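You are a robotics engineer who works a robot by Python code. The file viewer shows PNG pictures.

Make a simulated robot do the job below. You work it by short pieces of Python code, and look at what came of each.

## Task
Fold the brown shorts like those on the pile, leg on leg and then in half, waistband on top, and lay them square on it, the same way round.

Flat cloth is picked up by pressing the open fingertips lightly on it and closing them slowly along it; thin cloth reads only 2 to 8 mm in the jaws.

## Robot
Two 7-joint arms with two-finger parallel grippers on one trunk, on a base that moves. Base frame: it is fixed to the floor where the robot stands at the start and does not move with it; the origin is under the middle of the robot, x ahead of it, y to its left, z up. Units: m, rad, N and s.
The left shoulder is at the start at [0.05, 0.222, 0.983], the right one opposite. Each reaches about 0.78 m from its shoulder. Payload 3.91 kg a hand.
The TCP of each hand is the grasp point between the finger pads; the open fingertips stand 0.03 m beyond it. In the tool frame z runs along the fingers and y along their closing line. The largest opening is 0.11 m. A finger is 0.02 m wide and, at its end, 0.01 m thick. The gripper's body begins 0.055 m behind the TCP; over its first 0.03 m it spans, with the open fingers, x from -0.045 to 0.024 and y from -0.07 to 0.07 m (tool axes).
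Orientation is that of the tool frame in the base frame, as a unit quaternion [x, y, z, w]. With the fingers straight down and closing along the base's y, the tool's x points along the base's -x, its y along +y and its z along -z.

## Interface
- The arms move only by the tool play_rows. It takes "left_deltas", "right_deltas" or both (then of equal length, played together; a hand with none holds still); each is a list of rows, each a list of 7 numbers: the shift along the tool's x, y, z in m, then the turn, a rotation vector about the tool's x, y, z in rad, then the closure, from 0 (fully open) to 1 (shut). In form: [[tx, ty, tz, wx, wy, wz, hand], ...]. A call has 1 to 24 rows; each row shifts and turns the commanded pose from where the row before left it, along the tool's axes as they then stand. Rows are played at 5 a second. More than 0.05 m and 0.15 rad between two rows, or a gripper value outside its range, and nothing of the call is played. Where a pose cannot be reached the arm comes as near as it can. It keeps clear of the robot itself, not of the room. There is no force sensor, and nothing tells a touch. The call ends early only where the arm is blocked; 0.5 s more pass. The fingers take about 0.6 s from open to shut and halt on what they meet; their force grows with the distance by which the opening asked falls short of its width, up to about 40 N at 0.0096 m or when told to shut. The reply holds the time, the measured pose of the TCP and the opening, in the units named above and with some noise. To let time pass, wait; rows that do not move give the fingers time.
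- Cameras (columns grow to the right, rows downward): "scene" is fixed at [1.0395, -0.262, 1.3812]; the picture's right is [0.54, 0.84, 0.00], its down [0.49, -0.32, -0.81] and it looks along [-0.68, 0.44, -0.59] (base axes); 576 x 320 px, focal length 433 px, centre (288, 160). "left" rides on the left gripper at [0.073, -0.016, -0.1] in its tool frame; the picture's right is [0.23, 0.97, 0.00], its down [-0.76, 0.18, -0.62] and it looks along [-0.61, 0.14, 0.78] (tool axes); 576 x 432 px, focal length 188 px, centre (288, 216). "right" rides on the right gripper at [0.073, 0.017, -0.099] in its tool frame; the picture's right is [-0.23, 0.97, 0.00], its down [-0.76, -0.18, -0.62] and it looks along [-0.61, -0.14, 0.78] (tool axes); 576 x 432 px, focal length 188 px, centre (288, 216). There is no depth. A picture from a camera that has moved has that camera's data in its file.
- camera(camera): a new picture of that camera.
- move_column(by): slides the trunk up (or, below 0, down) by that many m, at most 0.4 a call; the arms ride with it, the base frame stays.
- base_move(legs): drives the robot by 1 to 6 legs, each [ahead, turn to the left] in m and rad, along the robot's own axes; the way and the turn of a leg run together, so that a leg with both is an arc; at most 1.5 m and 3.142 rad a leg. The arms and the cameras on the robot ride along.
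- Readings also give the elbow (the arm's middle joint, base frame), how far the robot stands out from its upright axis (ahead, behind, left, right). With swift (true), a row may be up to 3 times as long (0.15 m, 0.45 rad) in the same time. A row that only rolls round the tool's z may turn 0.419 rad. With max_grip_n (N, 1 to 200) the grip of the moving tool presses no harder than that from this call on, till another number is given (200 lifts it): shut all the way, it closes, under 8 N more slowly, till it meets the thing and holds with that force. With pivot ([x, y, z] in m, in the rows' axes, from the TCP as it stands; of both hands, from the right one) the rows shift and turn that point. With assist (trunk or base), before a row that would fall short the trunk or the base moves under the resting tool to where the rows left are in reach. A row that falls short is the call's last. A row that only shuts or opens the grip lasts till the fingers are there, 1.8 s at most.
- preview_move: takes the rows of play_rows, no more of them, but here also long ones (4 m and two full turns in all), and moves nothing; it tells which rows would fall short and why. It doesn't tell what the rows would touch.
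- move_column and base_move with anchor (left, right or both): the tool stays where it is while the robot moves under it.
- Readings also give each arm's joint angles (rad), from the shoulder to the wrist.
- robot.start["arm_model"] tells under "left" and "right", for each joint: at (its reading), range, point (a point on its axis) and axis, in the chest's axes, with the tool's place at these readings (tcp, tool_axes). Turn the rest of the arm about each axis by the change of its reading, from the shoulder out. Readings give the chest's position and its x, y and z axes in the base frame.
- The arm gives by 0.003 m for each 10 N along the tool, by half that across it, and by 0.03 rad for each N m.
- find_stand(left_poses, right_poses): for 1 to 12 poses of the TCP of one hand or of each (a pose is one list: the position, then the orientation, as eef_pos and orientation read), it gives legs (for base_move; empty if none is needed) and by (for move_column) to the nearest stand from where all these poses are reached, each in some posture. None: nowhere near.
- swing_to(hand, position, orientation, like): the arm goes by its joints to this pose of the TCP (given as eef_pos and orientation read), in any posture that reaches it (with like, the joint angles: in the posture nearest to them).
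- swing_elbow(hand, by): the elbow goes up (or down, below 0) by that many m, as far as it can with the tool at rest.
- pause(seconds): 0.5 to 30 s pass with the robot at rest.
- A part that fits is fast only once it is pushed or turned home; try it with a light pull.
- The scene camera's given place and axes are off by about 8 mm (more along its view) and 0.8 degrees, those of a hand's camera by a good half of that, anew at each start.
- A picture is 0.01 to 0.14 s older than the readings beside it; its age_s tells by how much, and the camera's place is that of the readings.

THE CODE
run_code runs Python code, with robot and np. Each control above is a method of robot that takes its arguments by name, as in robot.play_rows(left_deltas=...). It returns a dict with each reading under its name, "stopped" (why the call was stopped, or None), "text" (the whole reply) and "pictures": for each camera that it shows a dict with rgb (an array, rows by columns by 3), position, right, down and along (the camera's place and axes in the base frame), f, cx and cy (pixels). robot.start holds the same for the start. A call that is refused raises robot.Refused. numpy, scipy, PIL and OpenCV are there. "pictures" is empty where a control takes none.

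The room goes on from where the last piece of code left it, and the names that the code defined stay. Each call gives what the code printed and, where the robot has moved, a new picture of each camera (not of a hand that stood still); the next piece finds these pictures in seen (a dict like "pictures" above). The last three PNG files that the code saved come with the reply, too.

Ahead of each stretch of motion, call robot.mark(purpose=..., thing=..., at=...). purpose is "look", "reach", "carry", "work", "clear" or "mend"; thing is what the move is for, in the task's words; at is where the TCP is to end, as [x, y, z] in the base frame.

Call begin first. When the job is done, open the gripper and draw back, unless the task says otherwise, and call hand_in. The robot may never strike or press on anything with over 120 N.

Request:
begin()

```text
The code runs in /workdir/runs/start0.
clock: 0.0
left_eef_pos: [0.3482, 0.2832, 1.0739]
left_orientation: [-0.001, 1.0, 0.0, 0.001]
left_opening: 0.1098
left_joint angles: [-0.175, 2.363, 0.654, 1.712, 2.412, -1.751, 0.569]
left_elbow: [0.104, 0.423, 1.197]
right_eef_pos: [0.3874, -0.1131, 1.1208]
right_orientation: [0.001, 1.0, 0.0, 0.0]
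right_opening: 0.1098
right_joint angles: [2.342, 0.433, -1.573, 1.346, -0.915, 2.011, -2.077]
right_elbow: [0.2501, -0.329, 1.177]
trunk travel left (down, up): [-0.225, 0.257]
robot x, y, heading: [0.0019, 0.0004, 0.002]
stands out: [0.43, 0.29, 0.5, 0.39]
chest position: [-0.0, -0.0, 0.983]
chest axes: [[1.0, 0.0, 0.0], [0.0, 1.0, 0.0], [0.0, 0.0, 1.0]]
at 0 s; pictures: scene, right, left
```

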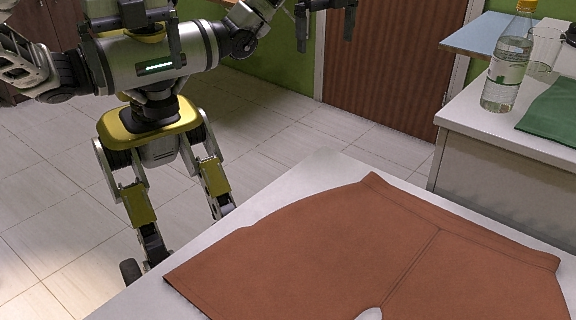

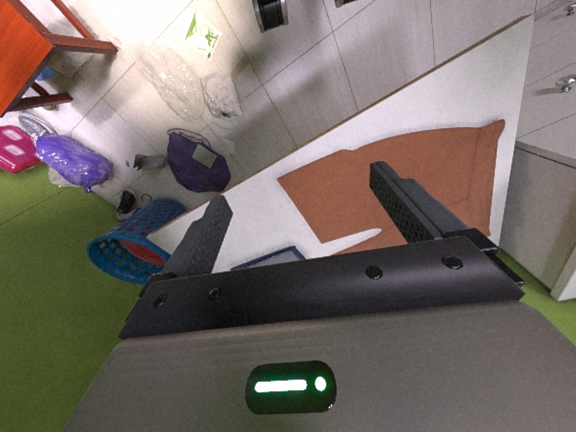

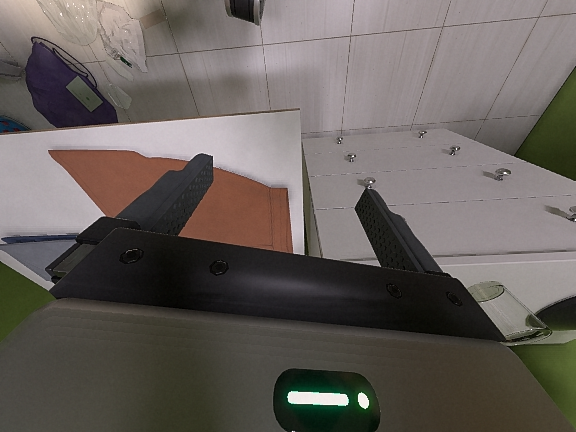

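```python
import os, json
from PIL import Image
print(os.getcwd(), os.listdir('.'))
s=robot.start
for k,v in s.items():
    if k=='pictures':
        for c,p in v.items():
            print(c,{a:(b if a!='rgb' else b.shape) for a,b in p.items()})
    else: print(k,v)
for c,p in s['pictures'].items():
    im=Image.fromarray(p['rgb']); im=im.resize((im.width*2,im.height*2),Image.LANCZOS); im.save(f'{c}0.png')
```

```text
/workdir/runs/start0 ['now.json', '.link', '.new', '.mark', '.shown', 'printed.txt', 'pics']
stopped None
text clock: 0.0
left_eef_pos: [0.3482, 0.2832, 1.0739]
left_orientation: [-0.001, 1.0, 0.0, 0.001]
left_opening: 0.1098
left_joint angles: [-0.175, 2.363, 0.654, 1.712, 2.412, -1.751, 0.569]
left_elbow: [0.104, 0.423, 1.197]
right_eef_pos: [0.3874, -0.1131, 1.1208]
right_orientation: [0.001, 1.0, 0.0, 0.0]
right_opening: 0.1098
right_joint angles: [2.342, 0.433, -1.573, 1.346, -0.915, 2.011, -2.077]
right_elbow: [0.2501, -0.329, 1.177]
trunk travel left (down, up): [-0.225, 0.257]
robot x, y, heading: [0.0019, 0.0004, 0.002]
stands out: [0.43, 0.29, 0.5, 0.39]
chest position: [-0.0, -0.0, 0.983]
chest axes: [[1.0, 0.0, 0.0], [0.0, 1.0, 0.0], [0.0, 0.0, 1.0]]
clock 0.0
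left_eef_pos [0.3482, 0.2832, 1.0739]
left_orientation [-0.001, 1.0, 0.0, 0.001]
left_opening 0.1098
left_joint angles [-0.175, 2.363, 0.654, 1.712, 2.412, -1.751, 0.569]
left_elbow [0.104, 0.423, 1.197]
right_eef_pos [0.3874, -0.1131, 1.1208]
right_orientation [0.001, 1.0, 0.0, 0.0]
right_opening 0.1098
right_joint angles [2.342, 0.433, -1.573, 1.346, -0.915, 2.011, -2.077]
right_elbow [0.2501, -0.329, 1.177]
trunk travel left (down, up) [-0.225, 0.257]
robot x, y, heading [0.0019, 0.0004, 0.002]
stands out [0.43, 0.29, 0.5, 0.39]
chest position [-0.0, -0.0, 0.983]
chest axes [[1.0, 0.0, 0.0], [0.0, 1.0, 0.0], [0.0, 0.0, 1.0]]
scene {'position': array([ 1.0395, -0.262 ,  1.3812]), 'right': array([0.5443, 0.8389, 0.    ]), 'down': array([ 0.4914, -0.3188, -0.8105]), 'along': array([-0.6799,  0.4411, -0.5858]), 'f': 433.4, 'cx': 288.0, 'cy': 160.0, 'age_s': 0.074, 'rgb': (320, 576, 3)}
right {'position': array([ 0.3149, -0.0962,  1.2196]), 'right': array([2.268e-01, 9.739e-01, 4.000e-04]), 'down': array([ 0.7619, -0.1776,  0.6228]), 'along': array([ 0.6067, -0.141 , -0.7823]), 'f': 187.8, 'cx': 288.0, 'cy': 216.0, 'age_s': 0.025, 'rgb': (432, 576, 3)}
left {'position': array([0.2736, 0.2675, 1.1746]), 'right': array([-2.311e-01,  9.729e-01,  8.000e-04]), 'down': array([0.7597, 0.18  , 0.6249]), 'along': array([ 0.6079,  0.145 , -0.7807]), 'f': 187.8, 'cx': 288.0, 'cy': 216.0, 'age_s': 0.053, 'rgb': (432, 576, 3)}
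arm_model {'left': {'at': [-0.17506, 2.36283, 0.65415, 1.71287, 2.41187, -1.75074, 0.56828], 'range': [[-1.15192, 2.96706], [-0.40143, 2.56563], [-2.56563, 2.56563], [0.03491, 2.51327], [-2.86234, 2.86234], [-2.00713, 2.00713], [-3.00197, 3.00197]], 'point': [[0.05, 0.1578, 0.0], [0.05, 0.2222, 0.0], [0.0611, 0.2849, 0.0626], [0.104, 0.4226, 0.2142], [0.1854, 0.3866, 0.2456], [0.3478, 0.2832, 0.2809], [0.348, 0.2832, 0.2259]], 'axis': [[0.0, -1.0, 0.0], [0.9847, 0.0, -0.1742], [-0.124, -0.7024, -0.7009], [0.5021, 0.5649, -0.6549], [-0.8297, 0.5282, -0.1805], [-0.5369, -0.8437, -0.0011], [-0.0019, 0.0, 1.0]], 'slides': [False, False, False, False, False, False, False], 'tcp': [0.3482, 0.2832, 0.0909], 'tool_axes': [[-1.0, -0.0016, -0.0019], [-0.0016, 1.0, 0.0], [0.0019, 0.0, -1.0]]}, 'right': {'at': [2.3431, 0.43232, -1.57307, 1.3453, -0.91403, 2.0101, -2.07624], 'range': [[-1.15192, 2.96706], [-0.40143, 2.56563], [-2.56563, 2.56563], [0.03491, 2.51327], [-2.86234, 2.86234], [-2.00713, 2.00713], [-3.00197, 3.00197]], 'point': [[0.05, -0.1578, 0.0], [0.05, -0.2222, 0.0], [0.1081, -0.2596, 0.0566], [0.2496, -0.3287, 0.1944], [0.3014, -0.268, 0.2446], [0.3875, -0.1131, 0.3278], [0.3875, -0.1131, 0.2728]], 'axis': [[0.0, -1.0, 0.0], [0.6978, 0.0, -0.7163], [0.6504, -0.4189, 0.6336], [-0.6971, 0.002, 0.717], [0.4394, 0.7914, 0.425], [-0.8743, 0.4854, 0.0002], [-0.0003, -0.0002, -1.0]], 'slides': [False, False, False, False, False, False, False], 'tcp': [0.3874, -0.1131, 0.1378], 'tool_axes': [[-1.0, 0.0014, 0.0003], [0.0014, 1.0, -0.0002], [-0.0003, -0.0002, -1.0]]}}
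at 0 s; pictures: scene0.png, right0.png, left0.png
```

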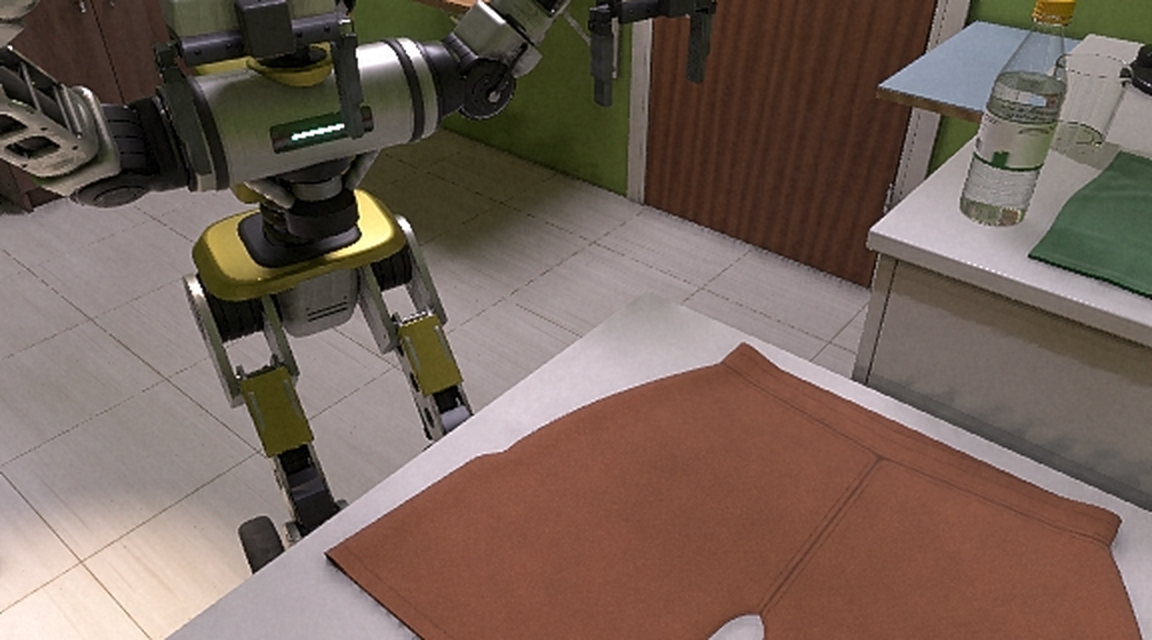

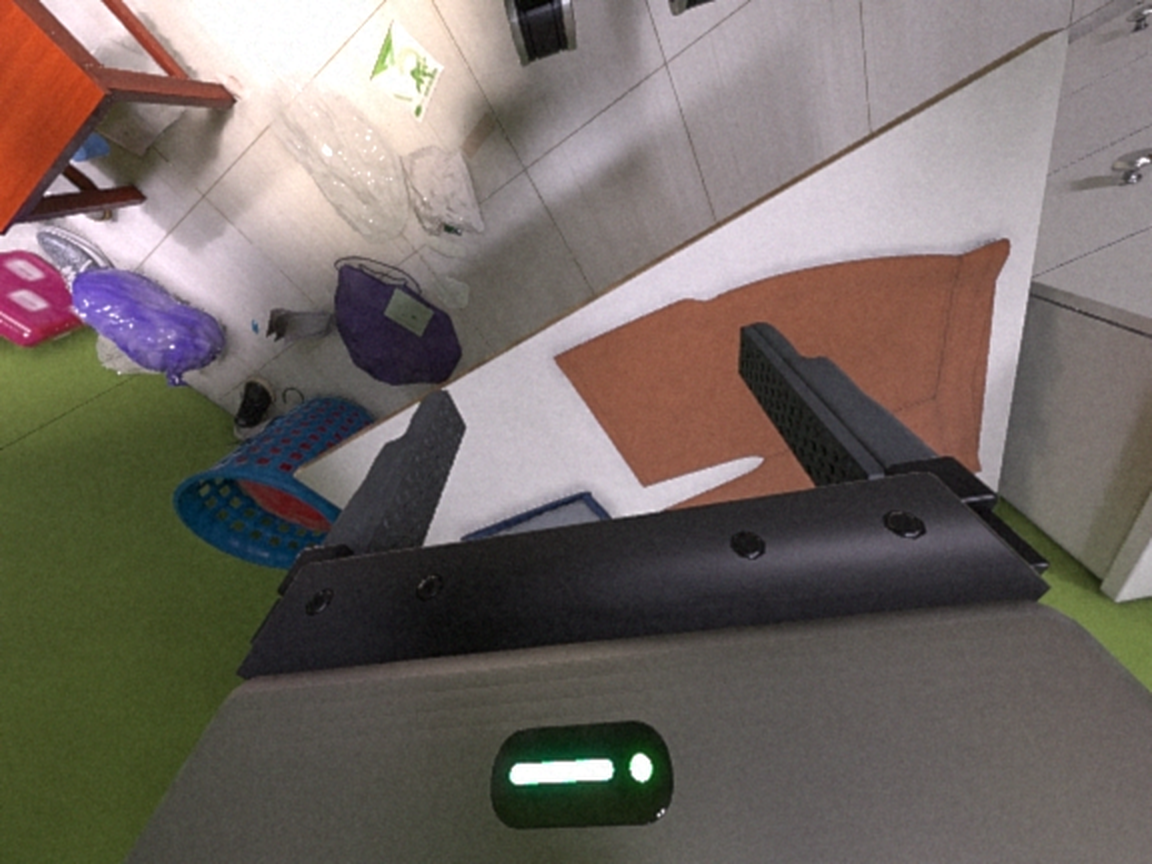

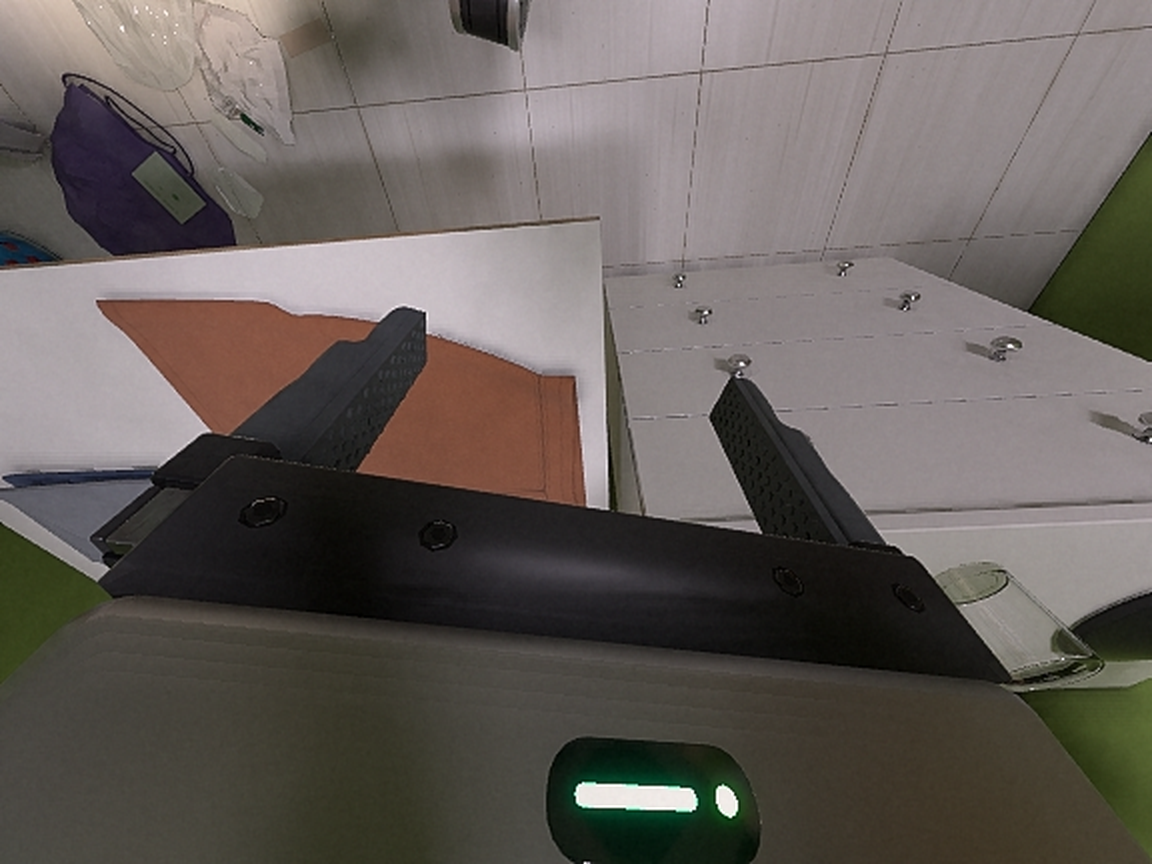

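```python
import cv2
from scipy.spatial.transform import Rotation as R
def ray(p,u,v):
    d=np.array(p['along'])+np.array(p['right'])*(u-p['cx'])/p['f']+np.array(p['down'])*(v-p['cy'])/p['f']
    return np.array(p['position']),d/np.linalg.norm(d)
def onz(p,u,v,z):
    o,d=ray(p,u,v); return o+d*(z-o[2])/d[2]
def proj(p,X):
    X=np.asarray(X,float)-np.array(p['position'])
    z=X@np.array(p['along'])
    return np.stack([p['cx']+p['f']*(X@np.array(p['right']))/z,p['cy']+p['f']*(X@np.array(p['down']))/z],-1)
def tri(obs):
    A=np.zeros((3,3));b=np.zeros(3)
    for p,u,v in obs:
        o,d=ray(p,u,v);M=np.eye(3)-np.outer(d,d);A+=M;b+=M@o
    X=np.linalg.solve(A,b)
    return X,[np.round(proj(p,X)-[u,v],1).tolist() for p,u,v in obs]
P0=robot.start['pictures']
np.set_printoptions(precision=4,suppress=True)
for name,a,b,c in [('waist',(745,342),(1008,240),(576,376)),('hem',(326,553),(555,357),(96,300)),('table',(645,290),(1066,30),(598,218)),('bump',(490,454),(700,300),(280,306))]:
    print(name,tri([(P0[k],q[0]/2,q[1]/2) for k,q in zip(['scene','right','left'],[a,b,c])]))
print(tri([(P0['scene'],763/2,613/2),(P0['right'],764/2,459/2)]))
print(tri([(P0['scene'],880/2,460/2),(P0['right'],934/2,399/2)]))
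def ortho(p,z,xr=(0.2,1.2),yr=(-0.8,0.6),res=0.00125,grid=True):
    # picture: up=+x, left=+y
    xs=np.arange(xr[1],xr[0],-res); ys=np.arange(yr[1],yr[0],-res)
    X,Y=np.meshgrid(xs,ys,indexing='ij')
    W=np.stack([X,Y,np.full_like(X,z)],-1)
    uv=proj(p,W)
    zz=(W-np.array(p['position']))@np.array(p['along'])
    uv[zz<0.01]=-10
    im=cv2.remap(np.ascontiguousarray(p['rgb']),uv[...,0].astype(np.float32)-0.5,uv[...,1].astype(np.float32)-0.5,cv2.INTER_CUBIC)
    if grid:
        ov=im.copy()
        st=0.1 if xr[1]-xr[0]>0.55 else 0.05
        for x in np.arange(np.ceil(xr[0]/st)*st,xr[1],st):
            r=int(round((xr[1]-x)/res)); cv2.line(ov,(0,r),(im.shape[1],r),(0,255,255),1); cv2.putText(im,f'{x:.2f}',(2,r-2),0,0.45,(255,255,0),1);cv2.putText(ov,f'{x:.2f}',(2,r-2),0,0.45,(255,255,0),1)
        for y in np.arange(np.ceil(yr[0]/st)*st,yr[1],st):
            c=int(round((yr[1]-y)/res)); cv2.line(ov,(c,0),(c,im.shape[0]),(0,255,255),1); cv2.putText(im,f'{y:.2f}',(c+2,14),0,0.45,(255,255,0),1);cv2.putText(ov,f'{y:.2f}',(c+2,14),0,0.45,(255,255,0),1)
        im=cv2.addWeighted(im,0.7,ov,0.3,0)
    return im
def save(im,n): Image.fromarray(im).save(n)
```

```text
waist (array([0.4952, 0.3184, 0.7918]), [[0.6, 0.2], [0.5, -2.7], [-0.8, 1.7]])
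hem (array([ 0.5207, -0.176 ,  0.7907]), [[1.3, -1.0], [-1.9, -0.8], [1.9, 1.7]])
table (array([0.3349, 0.301 , 0.7801]), [[1.1, -0.5], [-0.1, -5.0], [-1.3, 3.0]])
bump (array([0.4879, 0.0015, 0.7871]), [[2.1, -1.7], [-3.3, -1.7], [1.0, 2.4]])
(array([0.766 , 0.0957, 0.7888]), [[1.4, -1.1], [-1.0, -0.2]])
(array([0.6997, 0.3088, 0.7902]), [[1.7, -2.0], [-2.4, -0.4]])
at 0 s; pictures: none, as the robot has not moved
```

```python
for k in P0: save(ortho(P0[k],0.788,xr=(0.2,1.3),yr=(-1.0,0.7),res=0.0016),f'o_{k}.png')
```

```text
at 0 s; pictures: o_scene.png, o_right.png, o_left.png
```

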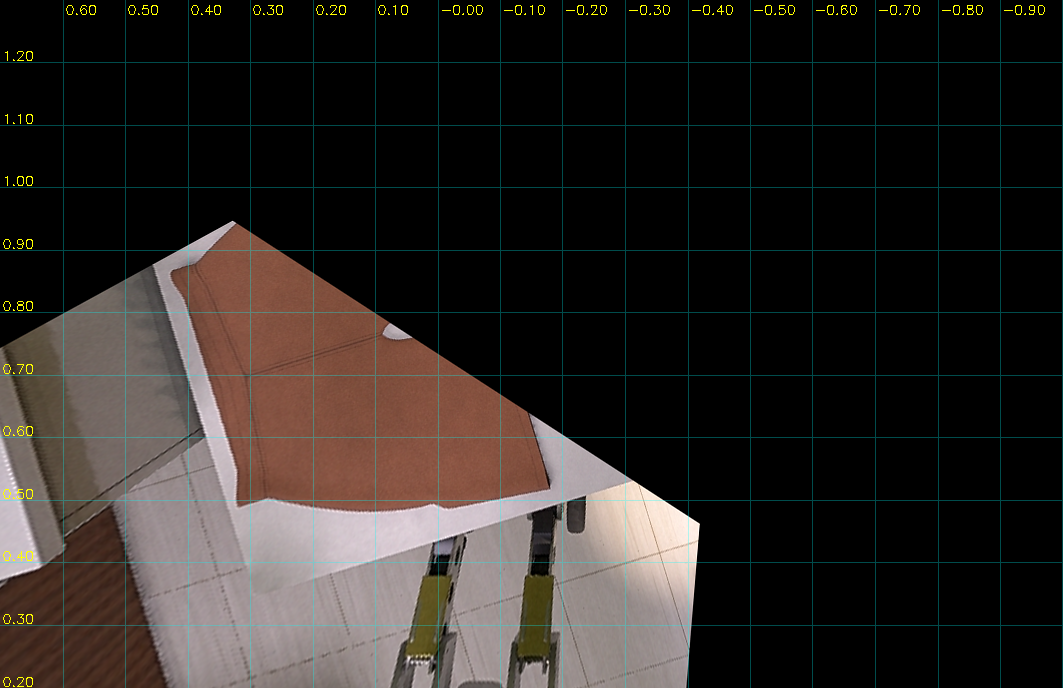

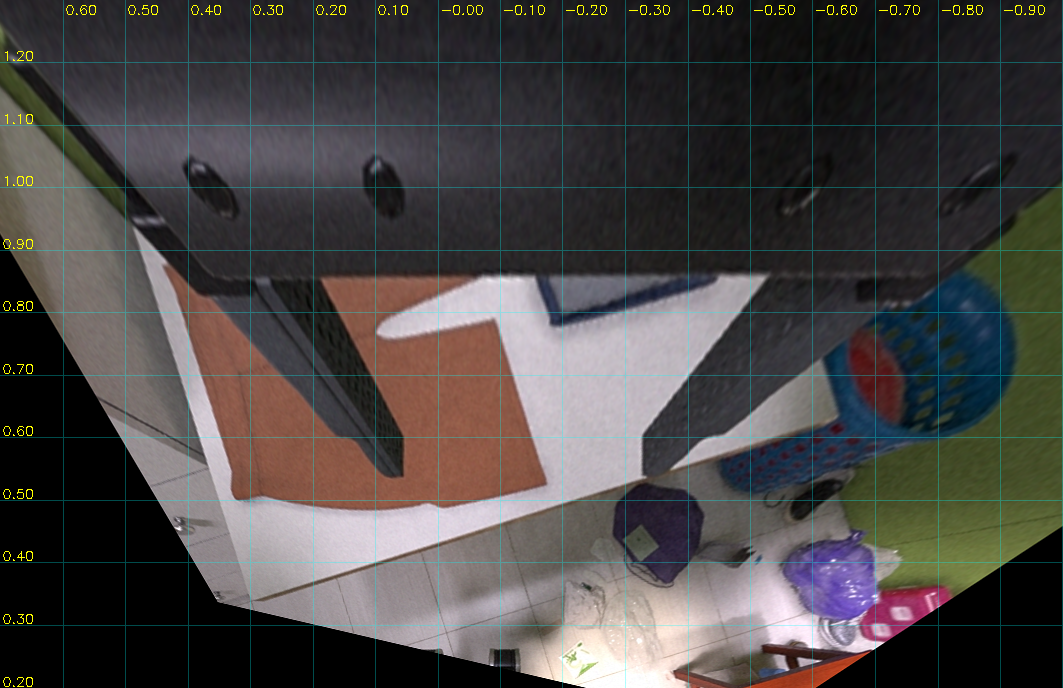

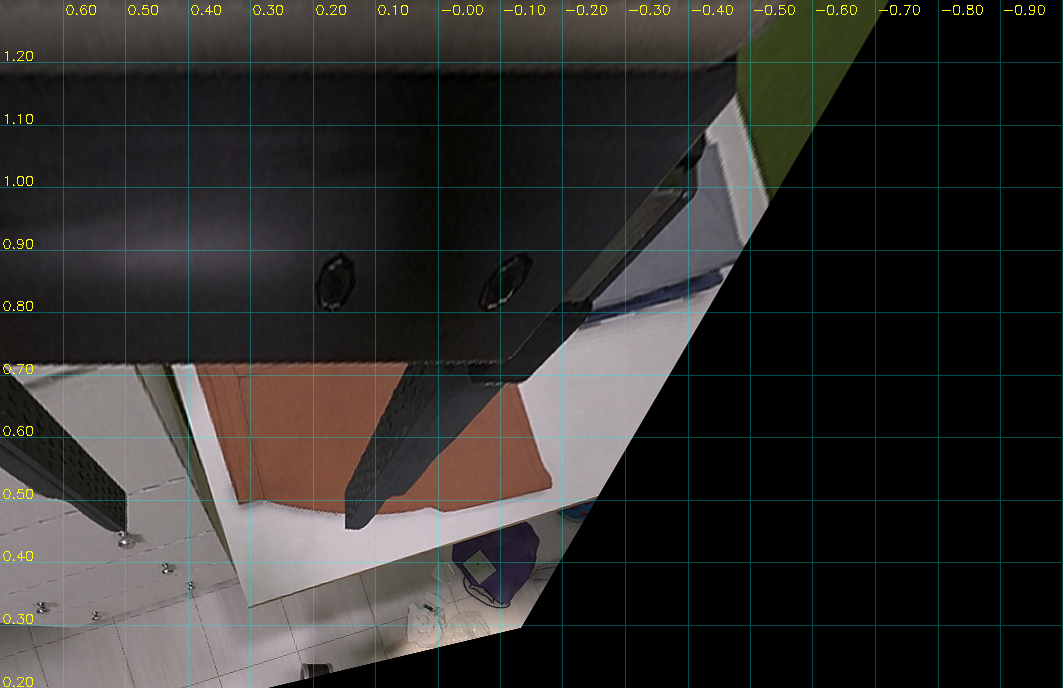

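```python
L=P0['left'];S=P0['scene'];Rr=P0['right']
print('dresser floor',onz(L,302,139,0),onz(L,445,128.5,0))
print('top corner',tri([(S,434,117.5),(L,322.5,258)]))
print('top corner r',tri([(S,434,117.5),(Rr,515,142)]))
print('glass',tri([(S,540,72),(L,487,291)]))
print('wheel',onz(L,245,15,0.1),onz(Rr,271,18,0.1), onz(Rr,345,4,0.1))
for q in [(336,270),(400,380),(455,360),(380,325)]:
    print('bag',onz(Rr,q[0]/2,q[1]/2,0.03))
for q in [(280,100),(400,235),(480,230),(470,300),(410,120),(450,150)]:
    print('trash',onz(Rr,q[0]/2,q[1]/2,0.02))
print('table front', onz(Rr,533,15,0.785),onz(Rr,148,235,0.785),onz(L,299,109,0.785),onz(L,0,134,0.785))
save(ortho(Rr,0.0,xr=(-0.4,1.6),yr=(-1.5,1.0),res=0.0025),'floor_r.png')
save(ortho(L,0.0,xr=(-0.4,1.6),yr=(-1.0,1.5),res=0.0025),'floor_l.png')
im=Image.fromarray(S['rgb']).crop((60,0,300,300)).resize((960,1200),Image.LANCZOS); im.save('robot.png')
```

```text
dresser floor [0.5899 0.4303 0.    ] [0.3402 1.2264 0.    ]
top corner (array([0.5553, 0.4077, 0.9305]), [[-0.6, 0.5], [0.4, 0.6]])
top corner r (array([0.5458, 0.3655, 0.881 ]), [[-22.6, 24.7], [50.3, 9.4]])
glass (array([0.5523, 0.7862, 0.9455]), [[1.8, -3.1], [-3.8, -3.2]])
wheel [0.1607 0.0671 0.1   ] [ 0.146  -0.1288  0.1   ] [0.1758 0.1715 0.1   ]
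bag [ 0.4656 -0.8733  0.03  ]
bag [ 0.8557 -0.8805  0.03  ]
bag [ 0.8262 -0.6512  0.03  ]
bag [ 0.6511 -0.838   0.03  ]
trash [ 0.094  -0.7725  0.02  ]
trash [ 0.4239 -0.6415  0.02  ]
trash [ 0.4641 -0.4123  0.02  ]
trash [ 0.6443 -0.5196  0.02  ]
trash [ 0.1982 -0.4874  0.02  ]
trash [ 0.2752 -0.4171  0.02  ]
table front [0.341  0.2998 0.785 ] [ 0.6258 -0.6307  0.785 ] [0.329  0.3016 0.785 ] [ 0.5065 -0.2591  0.785 ]
at 0 s; pictures: floor_r.png, floor_l.png, robot.png
```

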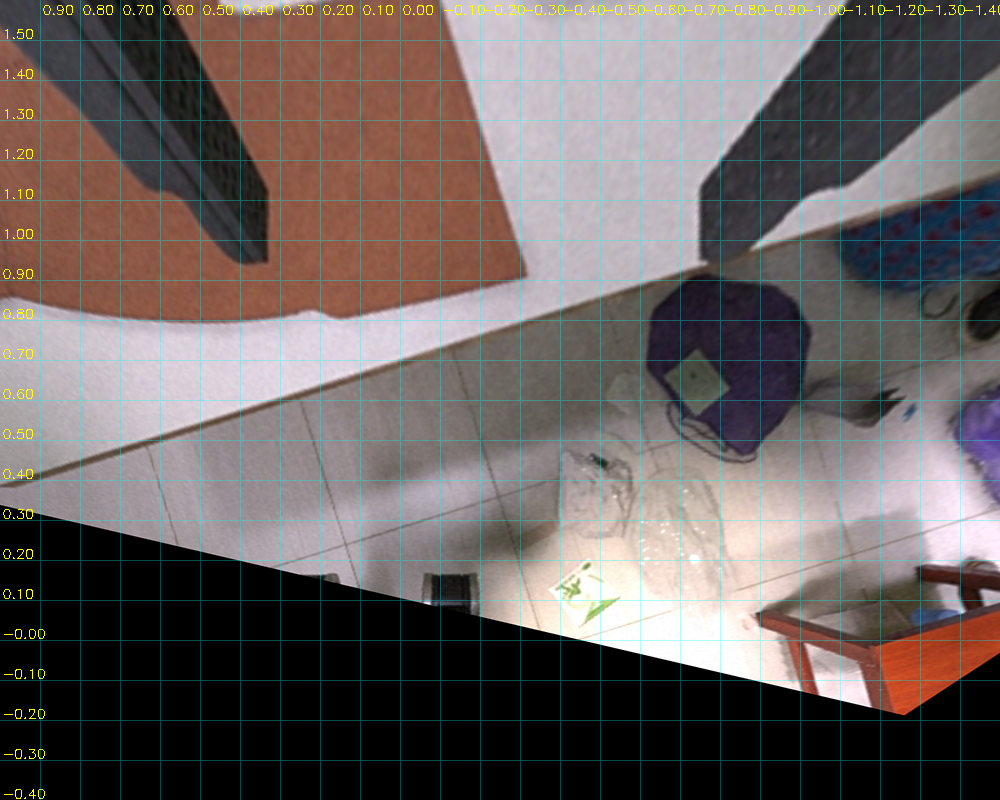

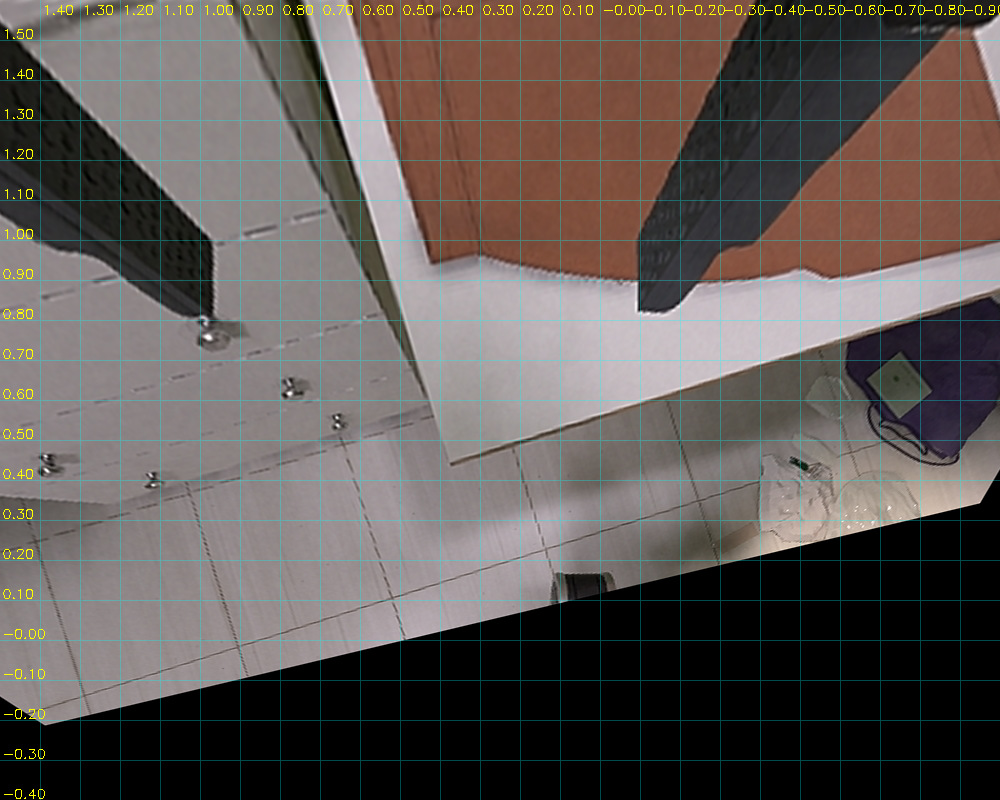

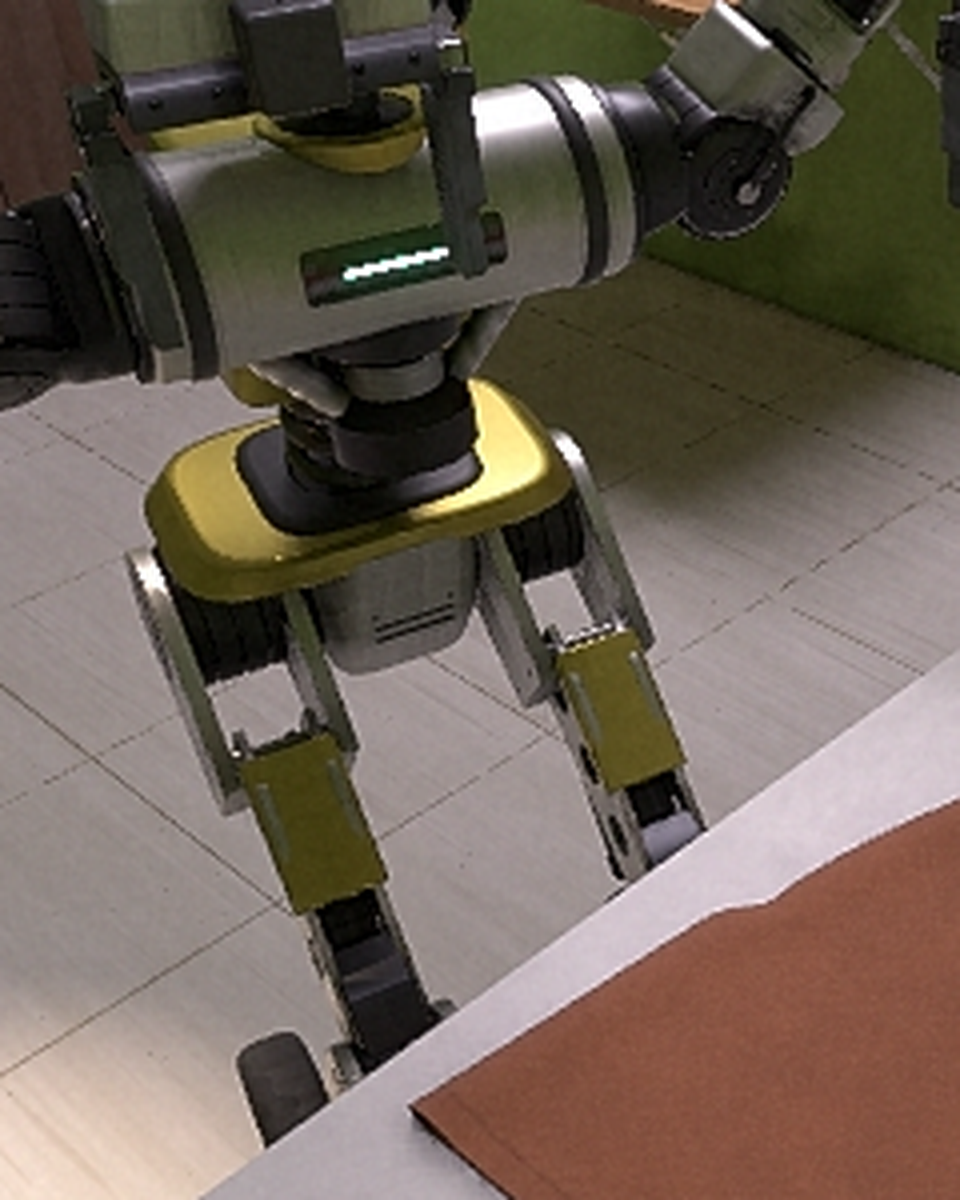

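```python
TH=0.302
ea=np.array([np.cos(TH),np.sin(TH),0]); eb=np.array([-np.sin(TH),np.cos(TH),0]); ez=np.array([0,0,1.])
MT=np.stack([ea,eb,ez],1)
def toT(X): return np.asarray(X)@MT
def frT(X): return np.asarray(X)@MT.T
from scipy.optimize import least_squares
def sym(a,b):
    f=lambda q: np.r_[proj(S,[q[0],-q[1],q[2]])-a,proj(S,[q[0],q[1],q[2]])-b]
    r=least_squares(f,[0.1,0.1,0.7]); return r.x,r.fun
c=lambda u,v:np.array([u/4+60,v/4])
print('plate',sym(c(240,600),c(560,505)))
print('knee top',sym(c(240,765),c(637,630)))
print('knee bot',sym(c(295,912),c(686,765)))
print('shin',sym(c(370,990),c(672,835)))
print('led',sym(c(303,280),c(505,235)))
print('wheel',onz(S,*c(270,1035),0.2))
for z in (0.9,0.93):
    print('bottle base',toT(onz(S,497,106,z)),'glass',toT(onz(S,540,76,z)),'corner',toT(onz(S,434,117.5,z)),toT(onz(S,576,168,z)))
im=np.array(Image.fromarray(S['rgb']).resize((1728,960),Image.LANCZOS))
for x in (0,0.1,0.15):
  for z in (0.6,0.7,0.785,0.9):
    u=(proj(S,[x,0,z])*3).astype(int); cv2.circle(im,tuple(int(k) for k in u),3,(255,0,0),-1); cv2.putText(im,f'{x},{z}',(int(u[0])+4,int(u[1])),0,0.4,(0,255,255),1)
save(im[:,:1000],'robot.png')
```

```text
plate (array([-0.0228,  0.1168,  0.7125]), array([ 0.0973,  0.3181, -0.1058, -0.3459]))
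knee top (array([0.0149, 0.1506, 0.6085]), array([ 0.109 ,  0.3137, -0.1211, -0.3485]))
knee bot (array([0.0821, 0.1506, 0.522 ]), array([ 0.2248,  0.5759, -0.2496, -0.6395]))
shin (array([0.1168, 0.1225, 0.4735]), array([-1.2702, -3.0696,  1.3826,  3.3413]))
led (array([0.1103, 0.059 , 0.9823]), array([ 0.032 ,  0.1398, -0.0337, -0.1474]))
wheel [-0.1402 -0.1734  0.2   ]
bottle base [0.7223 0.421  0.9   ] glass [0.7537 0.6554 0.9   ] corner [0.6337 0.2797 0.9   ] [0.9146 0.2735 0.9   ]
bottle base [0.7343 0.3599 0.93  ] glass [0.7638 0.5797 0.93  ] corner [0.6512 0.2274 0.93  ] [0.9146 0.2215 0.93  ]
at 0 s; pictures: robot.png
```

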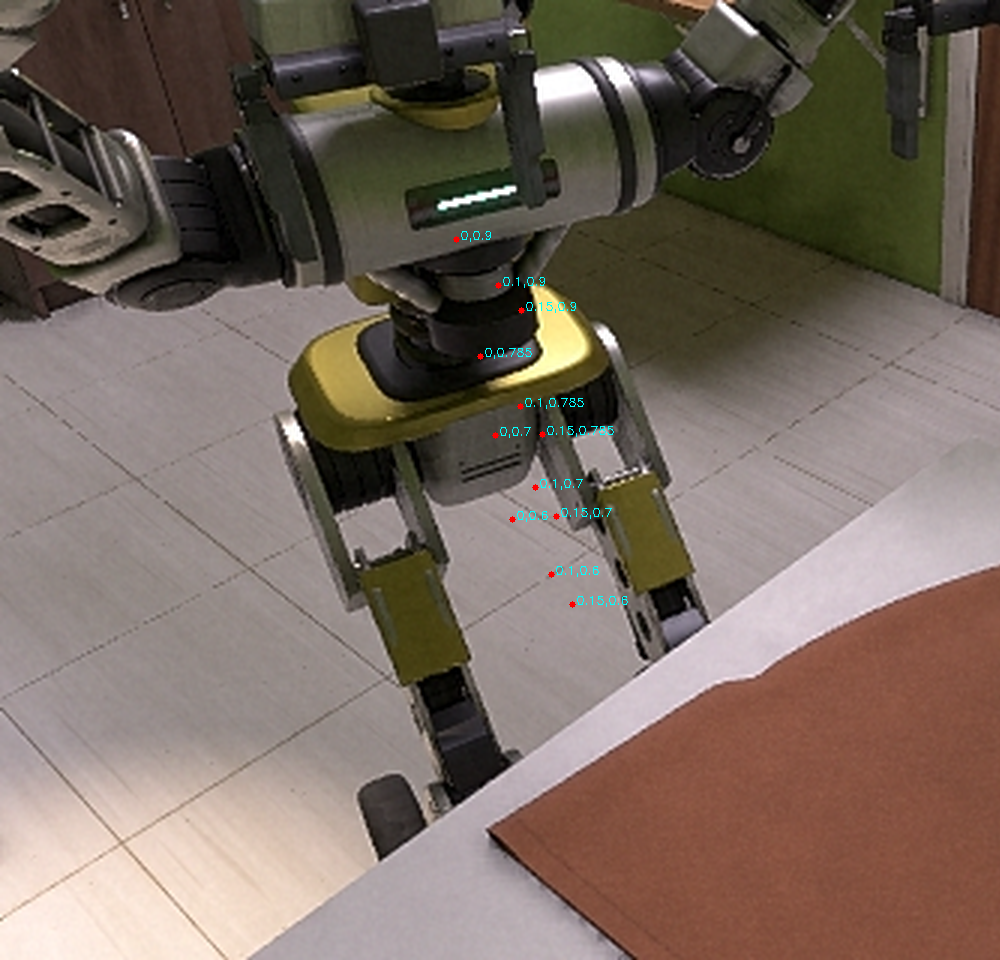

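```python
robot.mark(purpose="reach",thing="brown shorts",at=[0.66,-0.02,1.12])
r=robot.base_move(legs=[[0.12,-0.35],[0.13,0.65]])
print(r['text'])
```

```text
clock: 3.5
left_eef_pos: [0.4966, 0.3485, 1.0737]
left_orientation: [-0.149, 0.989, 0.0, 0.001]
left_opening: 0.1098
left_joint angles: [-0.175, 2.363, 0.654, 1.716, 2.412, -1.749, 0.569]
left_elbow: [0.222, 0.411, 1.197]
right_eef_pos: [0.6501, -0.0186, 1.1208]
right_orientation: [-0.147, 0.989, 0.0, 0.0]
right_opening: 0.1098
right_joint angles: [2.34, 0.433, -1.571, 1.346, -0.916, 2.011, -2.075]
right_elbow: [0.581, -0.265, 1.177]
trunk travel left (down, up): [-0.225, 0.257]
robot x, y, heading: [0.2455, -0.0275, 0.297]
stands out: [0.43, 0.29, 0.5, 0.39]
chest position: [0.2464, -0.0236, 0.983]
chest axes: [[0.9564, 0.292, 0.0], [-0.292, 0.9564, -0.0001], [0.0, 0.0001, 1.0]]
at 4 s; pictures: scene, right, left
```

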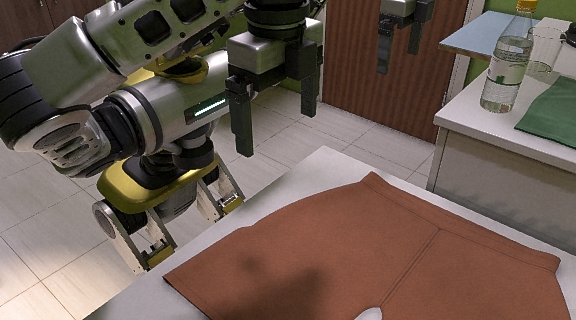

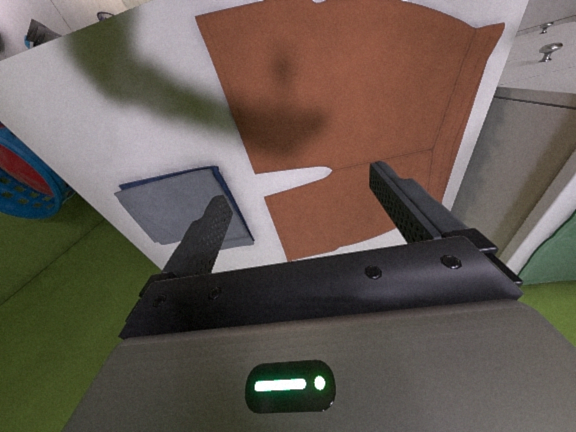

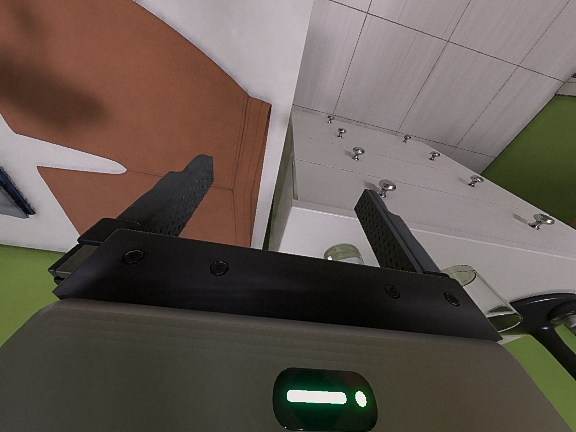

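```python
def grab(c,n=6):
    ps=[robot.camera(camera=c)['pictures'][c] for _ in range(n)]
    p=dict(ps[-1]); p['rgb']=np.clip(np.mean([q['rgb'].astype(float) for q in ps],0)+0.5,0,255).astype(np.uint8)
    for k in ('position','right','down','along'): p[k]=np.mean([q[k] for q in ps],0)
    return p
def Tcam(p):
    q=dict(p)
    for k in ('position','right','down','along'): q[k]=toT(p[k])
    return q
def crop(p,box,s,name,gain=1.0):
    im=Image.fromarray(np.clip(p['rgb']*gain,0,255).astype(np.uint8)).crop(box); im=im.resize((im.width*s,im.height*s),Image.BICUBIC); im.save(name)
R1=grab('right',12); L1=grab('left',8); S1=grab('scene',6)
save(ortho(Tcam(R1),0.788,xr=(0.35,1.25),yr=(-0.95,0.3),res=0.0011),'o1.png')
crop(R1,(100,150,280,265),6,'pile.png',1.5)
save(ortho(Tcam(L1),0.788,xr=(0.35,1.25),yr=(-0.75,0.5),res=0.0011),'o2.png')
```

```text
at 4 s; pictures: o1.png, pile.png, o2.png
```

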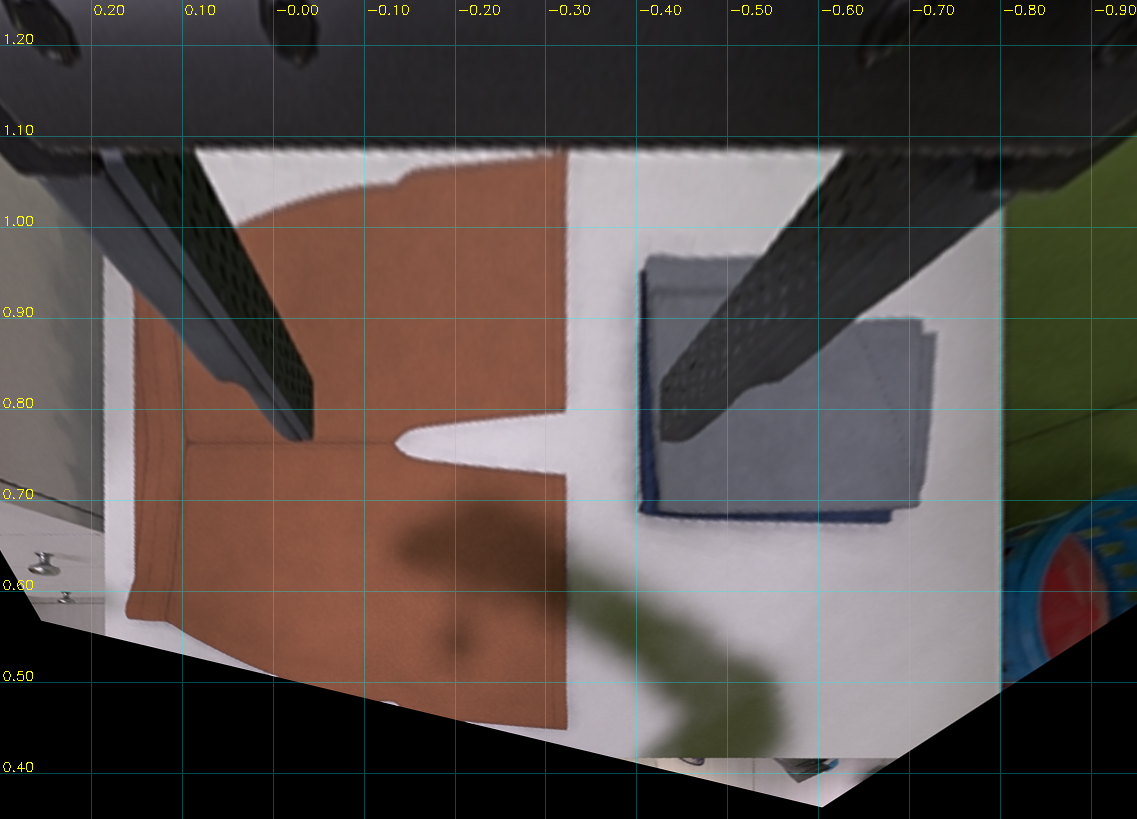

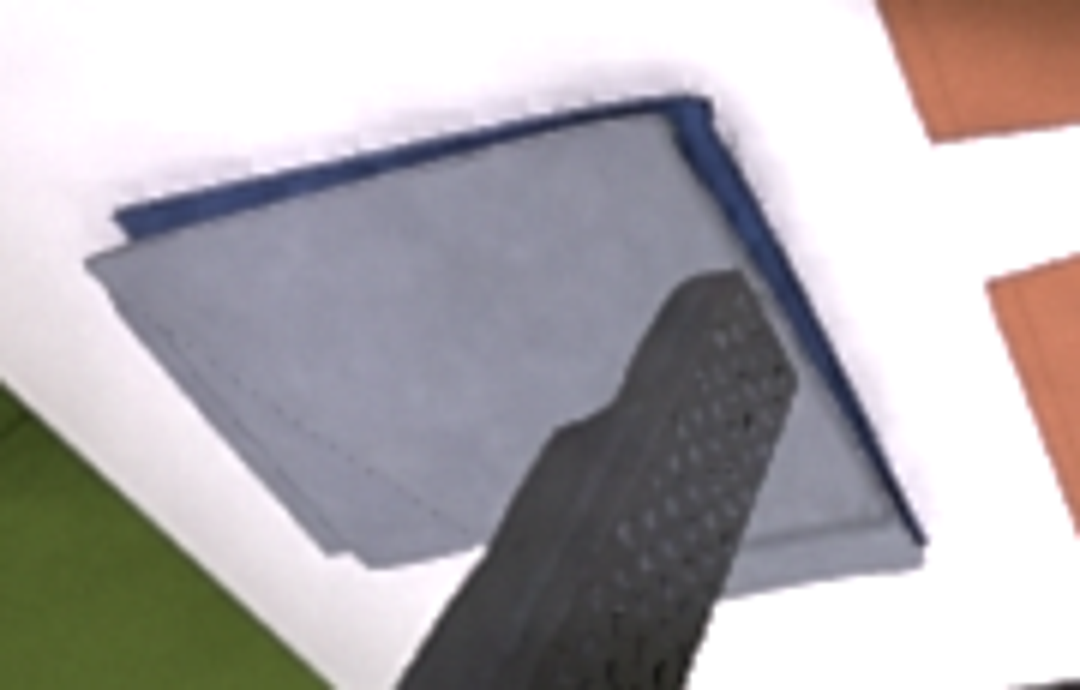

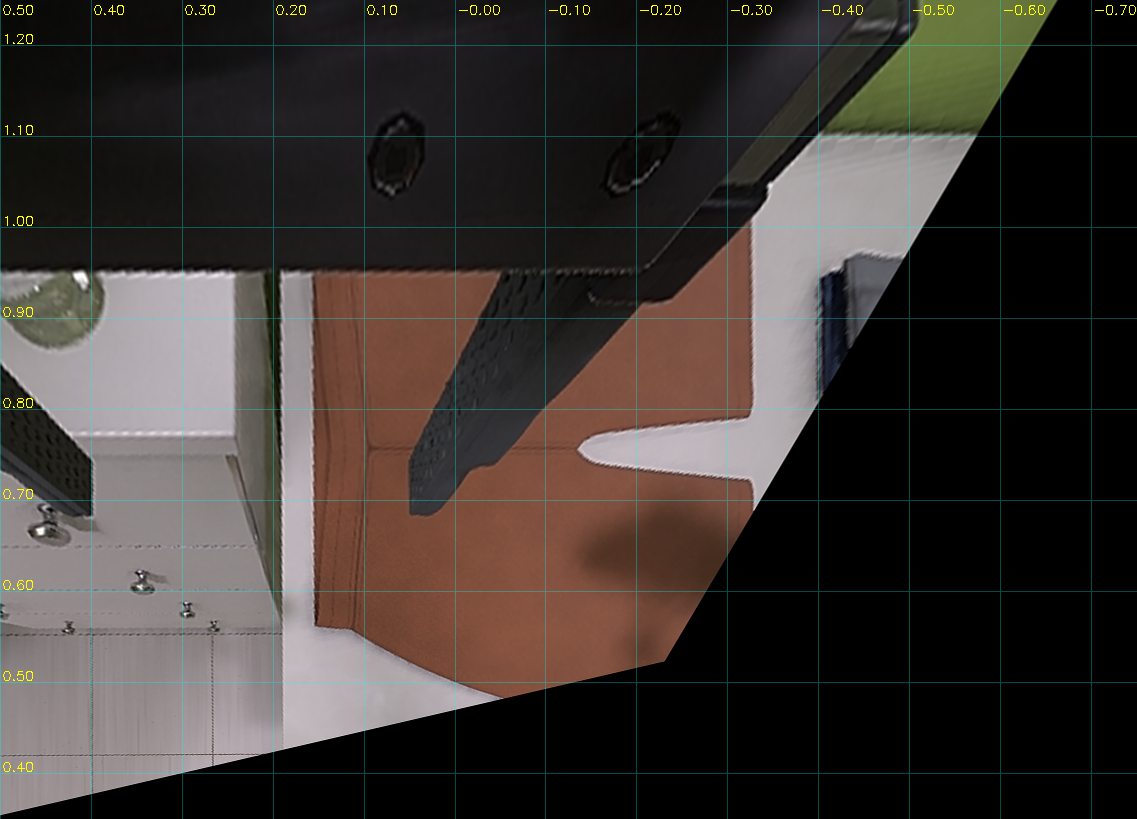

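```python
from scipy.spatial.transform import Slerp
RT=R.from_matrix(MT)
R0=R.from_quat([0,1,0,0])
def ori(yaw=0,pitch=0,roll=0):
    # table frame; pitch>0: fingers point ahead (about closing line); roll>0: fingers point to the hand's left; degrees
    return R.from_euler('z',yaw,degrees=True)*R.from_euler('y',-pitch,degrees=True)*R.from_euler('x',roll,degrees=True)*R0
ST={}
def upd(r):
    global last
    last=r
    for h in ('left','right'):
        ST[h]=(toT(r[h+'_eef_pos']),RT.inv()*R.from_quat(r[h+'_orientation']))
    return r
def show(r=None):
    r=r or last
    x,y,hd=r['robot x, y, heading']
    print('t',r['clock'],'stopped',r['stopped'],'base',toT([x,y,0])[:2],round(hd-TH,3),'chest z',r['chest position'][2])
    for h in ('left','right'):
        p,q=ST[h]; e=(q*R0.inv()).as_euler('ZYX',degrees=True)
        print(' ',h,p,'ypr',np.round([e[0],-e[1],e[2]],1),'open',r[h+'_opening'],'elbow',toT(r[h+'_elbow']),'q',r[h+'_joint angles'])
def rows_from(p,q,path):
    rows=[]
    for (p2,q2,g) in path:
        t=q.inv().apply(np.asarray(p2)-p); w=(q.inv()*q2).as_rotvec()
        rows.append([*map(float,t),*map(float,w),float(np.clip(g,0,1))]); p,q=np.asarray(p2,float),q2
    return rows
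def ease(n):
    s=np.arange(1,n+1)/n
    return 0.5*s+0.5*(3*s**2-2*s**3)
def line(p,q,g,p2,q2,g2,n,sm=True):
    sl=Slerp([0,1],R.concatenate([q,q2])); ss=ease(n) if sm else np.arange(1,n+1)/n
    return [(np.asarray(p)+(np.asarray(p2)-np.asarray(p))*s,sl(min(s,1.0)),g+(g2-g)*s) for s in ss]
def chk(rows):
    a=np.array(rows); return np.linalg.norm(a[:,:3],axis=1).max(),np.linalg.norm(a[:,3:6],axis=1).max()
upd(r); show()
p,q=ST['right']
path=line(p,q,0,[0.72,-0.51,1.04],ori(0,3),0,9)
rows=rows_from(p,q,path); print(chk(rows))
pv=robot.preview_move(right_deltas=rows); print(pv['text'])
```

```text
t 3.5 stopped None base [ 0.2262 -0.0993] -0.005 chest z 0.983
  left [0.5778 0.185  1.0737] ypr [-0.2  0.1 -0. ] open 0.1098 elbow [0.3342 0.3264 1.197 ] q [-0.175, 2.363, 0.654, 1.716, 2.412, -1.749, 0.569]
  right [ 0.6151 -0.2111  1.1208] ypr [-0.4 -0.   0. ] open 0.1098 elbow [ 0.4759 -0.4258  1.177 ] q [2.34, 0.433, -1.571, 1.346, -0.916, 2.011, -2.075]
(np.float64(0.04528853711709019), np.float64(0.007316782477839758))
every row is in reach
at 4 s; pictures: scene
```

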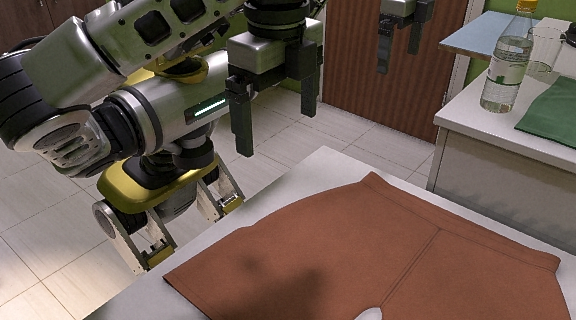

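```python
robot.mark(purpose="look",thing="pile of folded shorts",at=frT([0.72,-0.51,1.04]).tolist())
upd(robot.play_rows(right_deltas=rows)); show()
R2=grab('right',12)
save(ortho(Tcam(R2),0.81,xr=(0.6,1.1),yr=(-0.85,-0.25),res=0.0006),'o1.png')
crop(R2,(180,60,420,260),5,'pile.png',1.3)
```

```text
t 5.8 stopped None base [ 0.2265 -0.0994] -0.005 chest z 0.9833
  left [0.5779 0.185  1.0736] ypr [-0.2  0.1 -0. ] open 0.1098 elbow [0.3342 0.3264 1.197 ] q [-0.175, 2.361, 0.653, 1.717, 2.412, -1.749, 0.571]
  right [ 0.7201 -0.5099  1.0398] ypr [-0.   2.9  0. ] open 0.1098 elbow [ 0.4456 -0.5264  1.115 ] q [2.262, 0.829, -1.927, 0.993, -1.285, 1.909, -3.011]
at 6 s; pictures: scene, right, o1.png, pile.png
```

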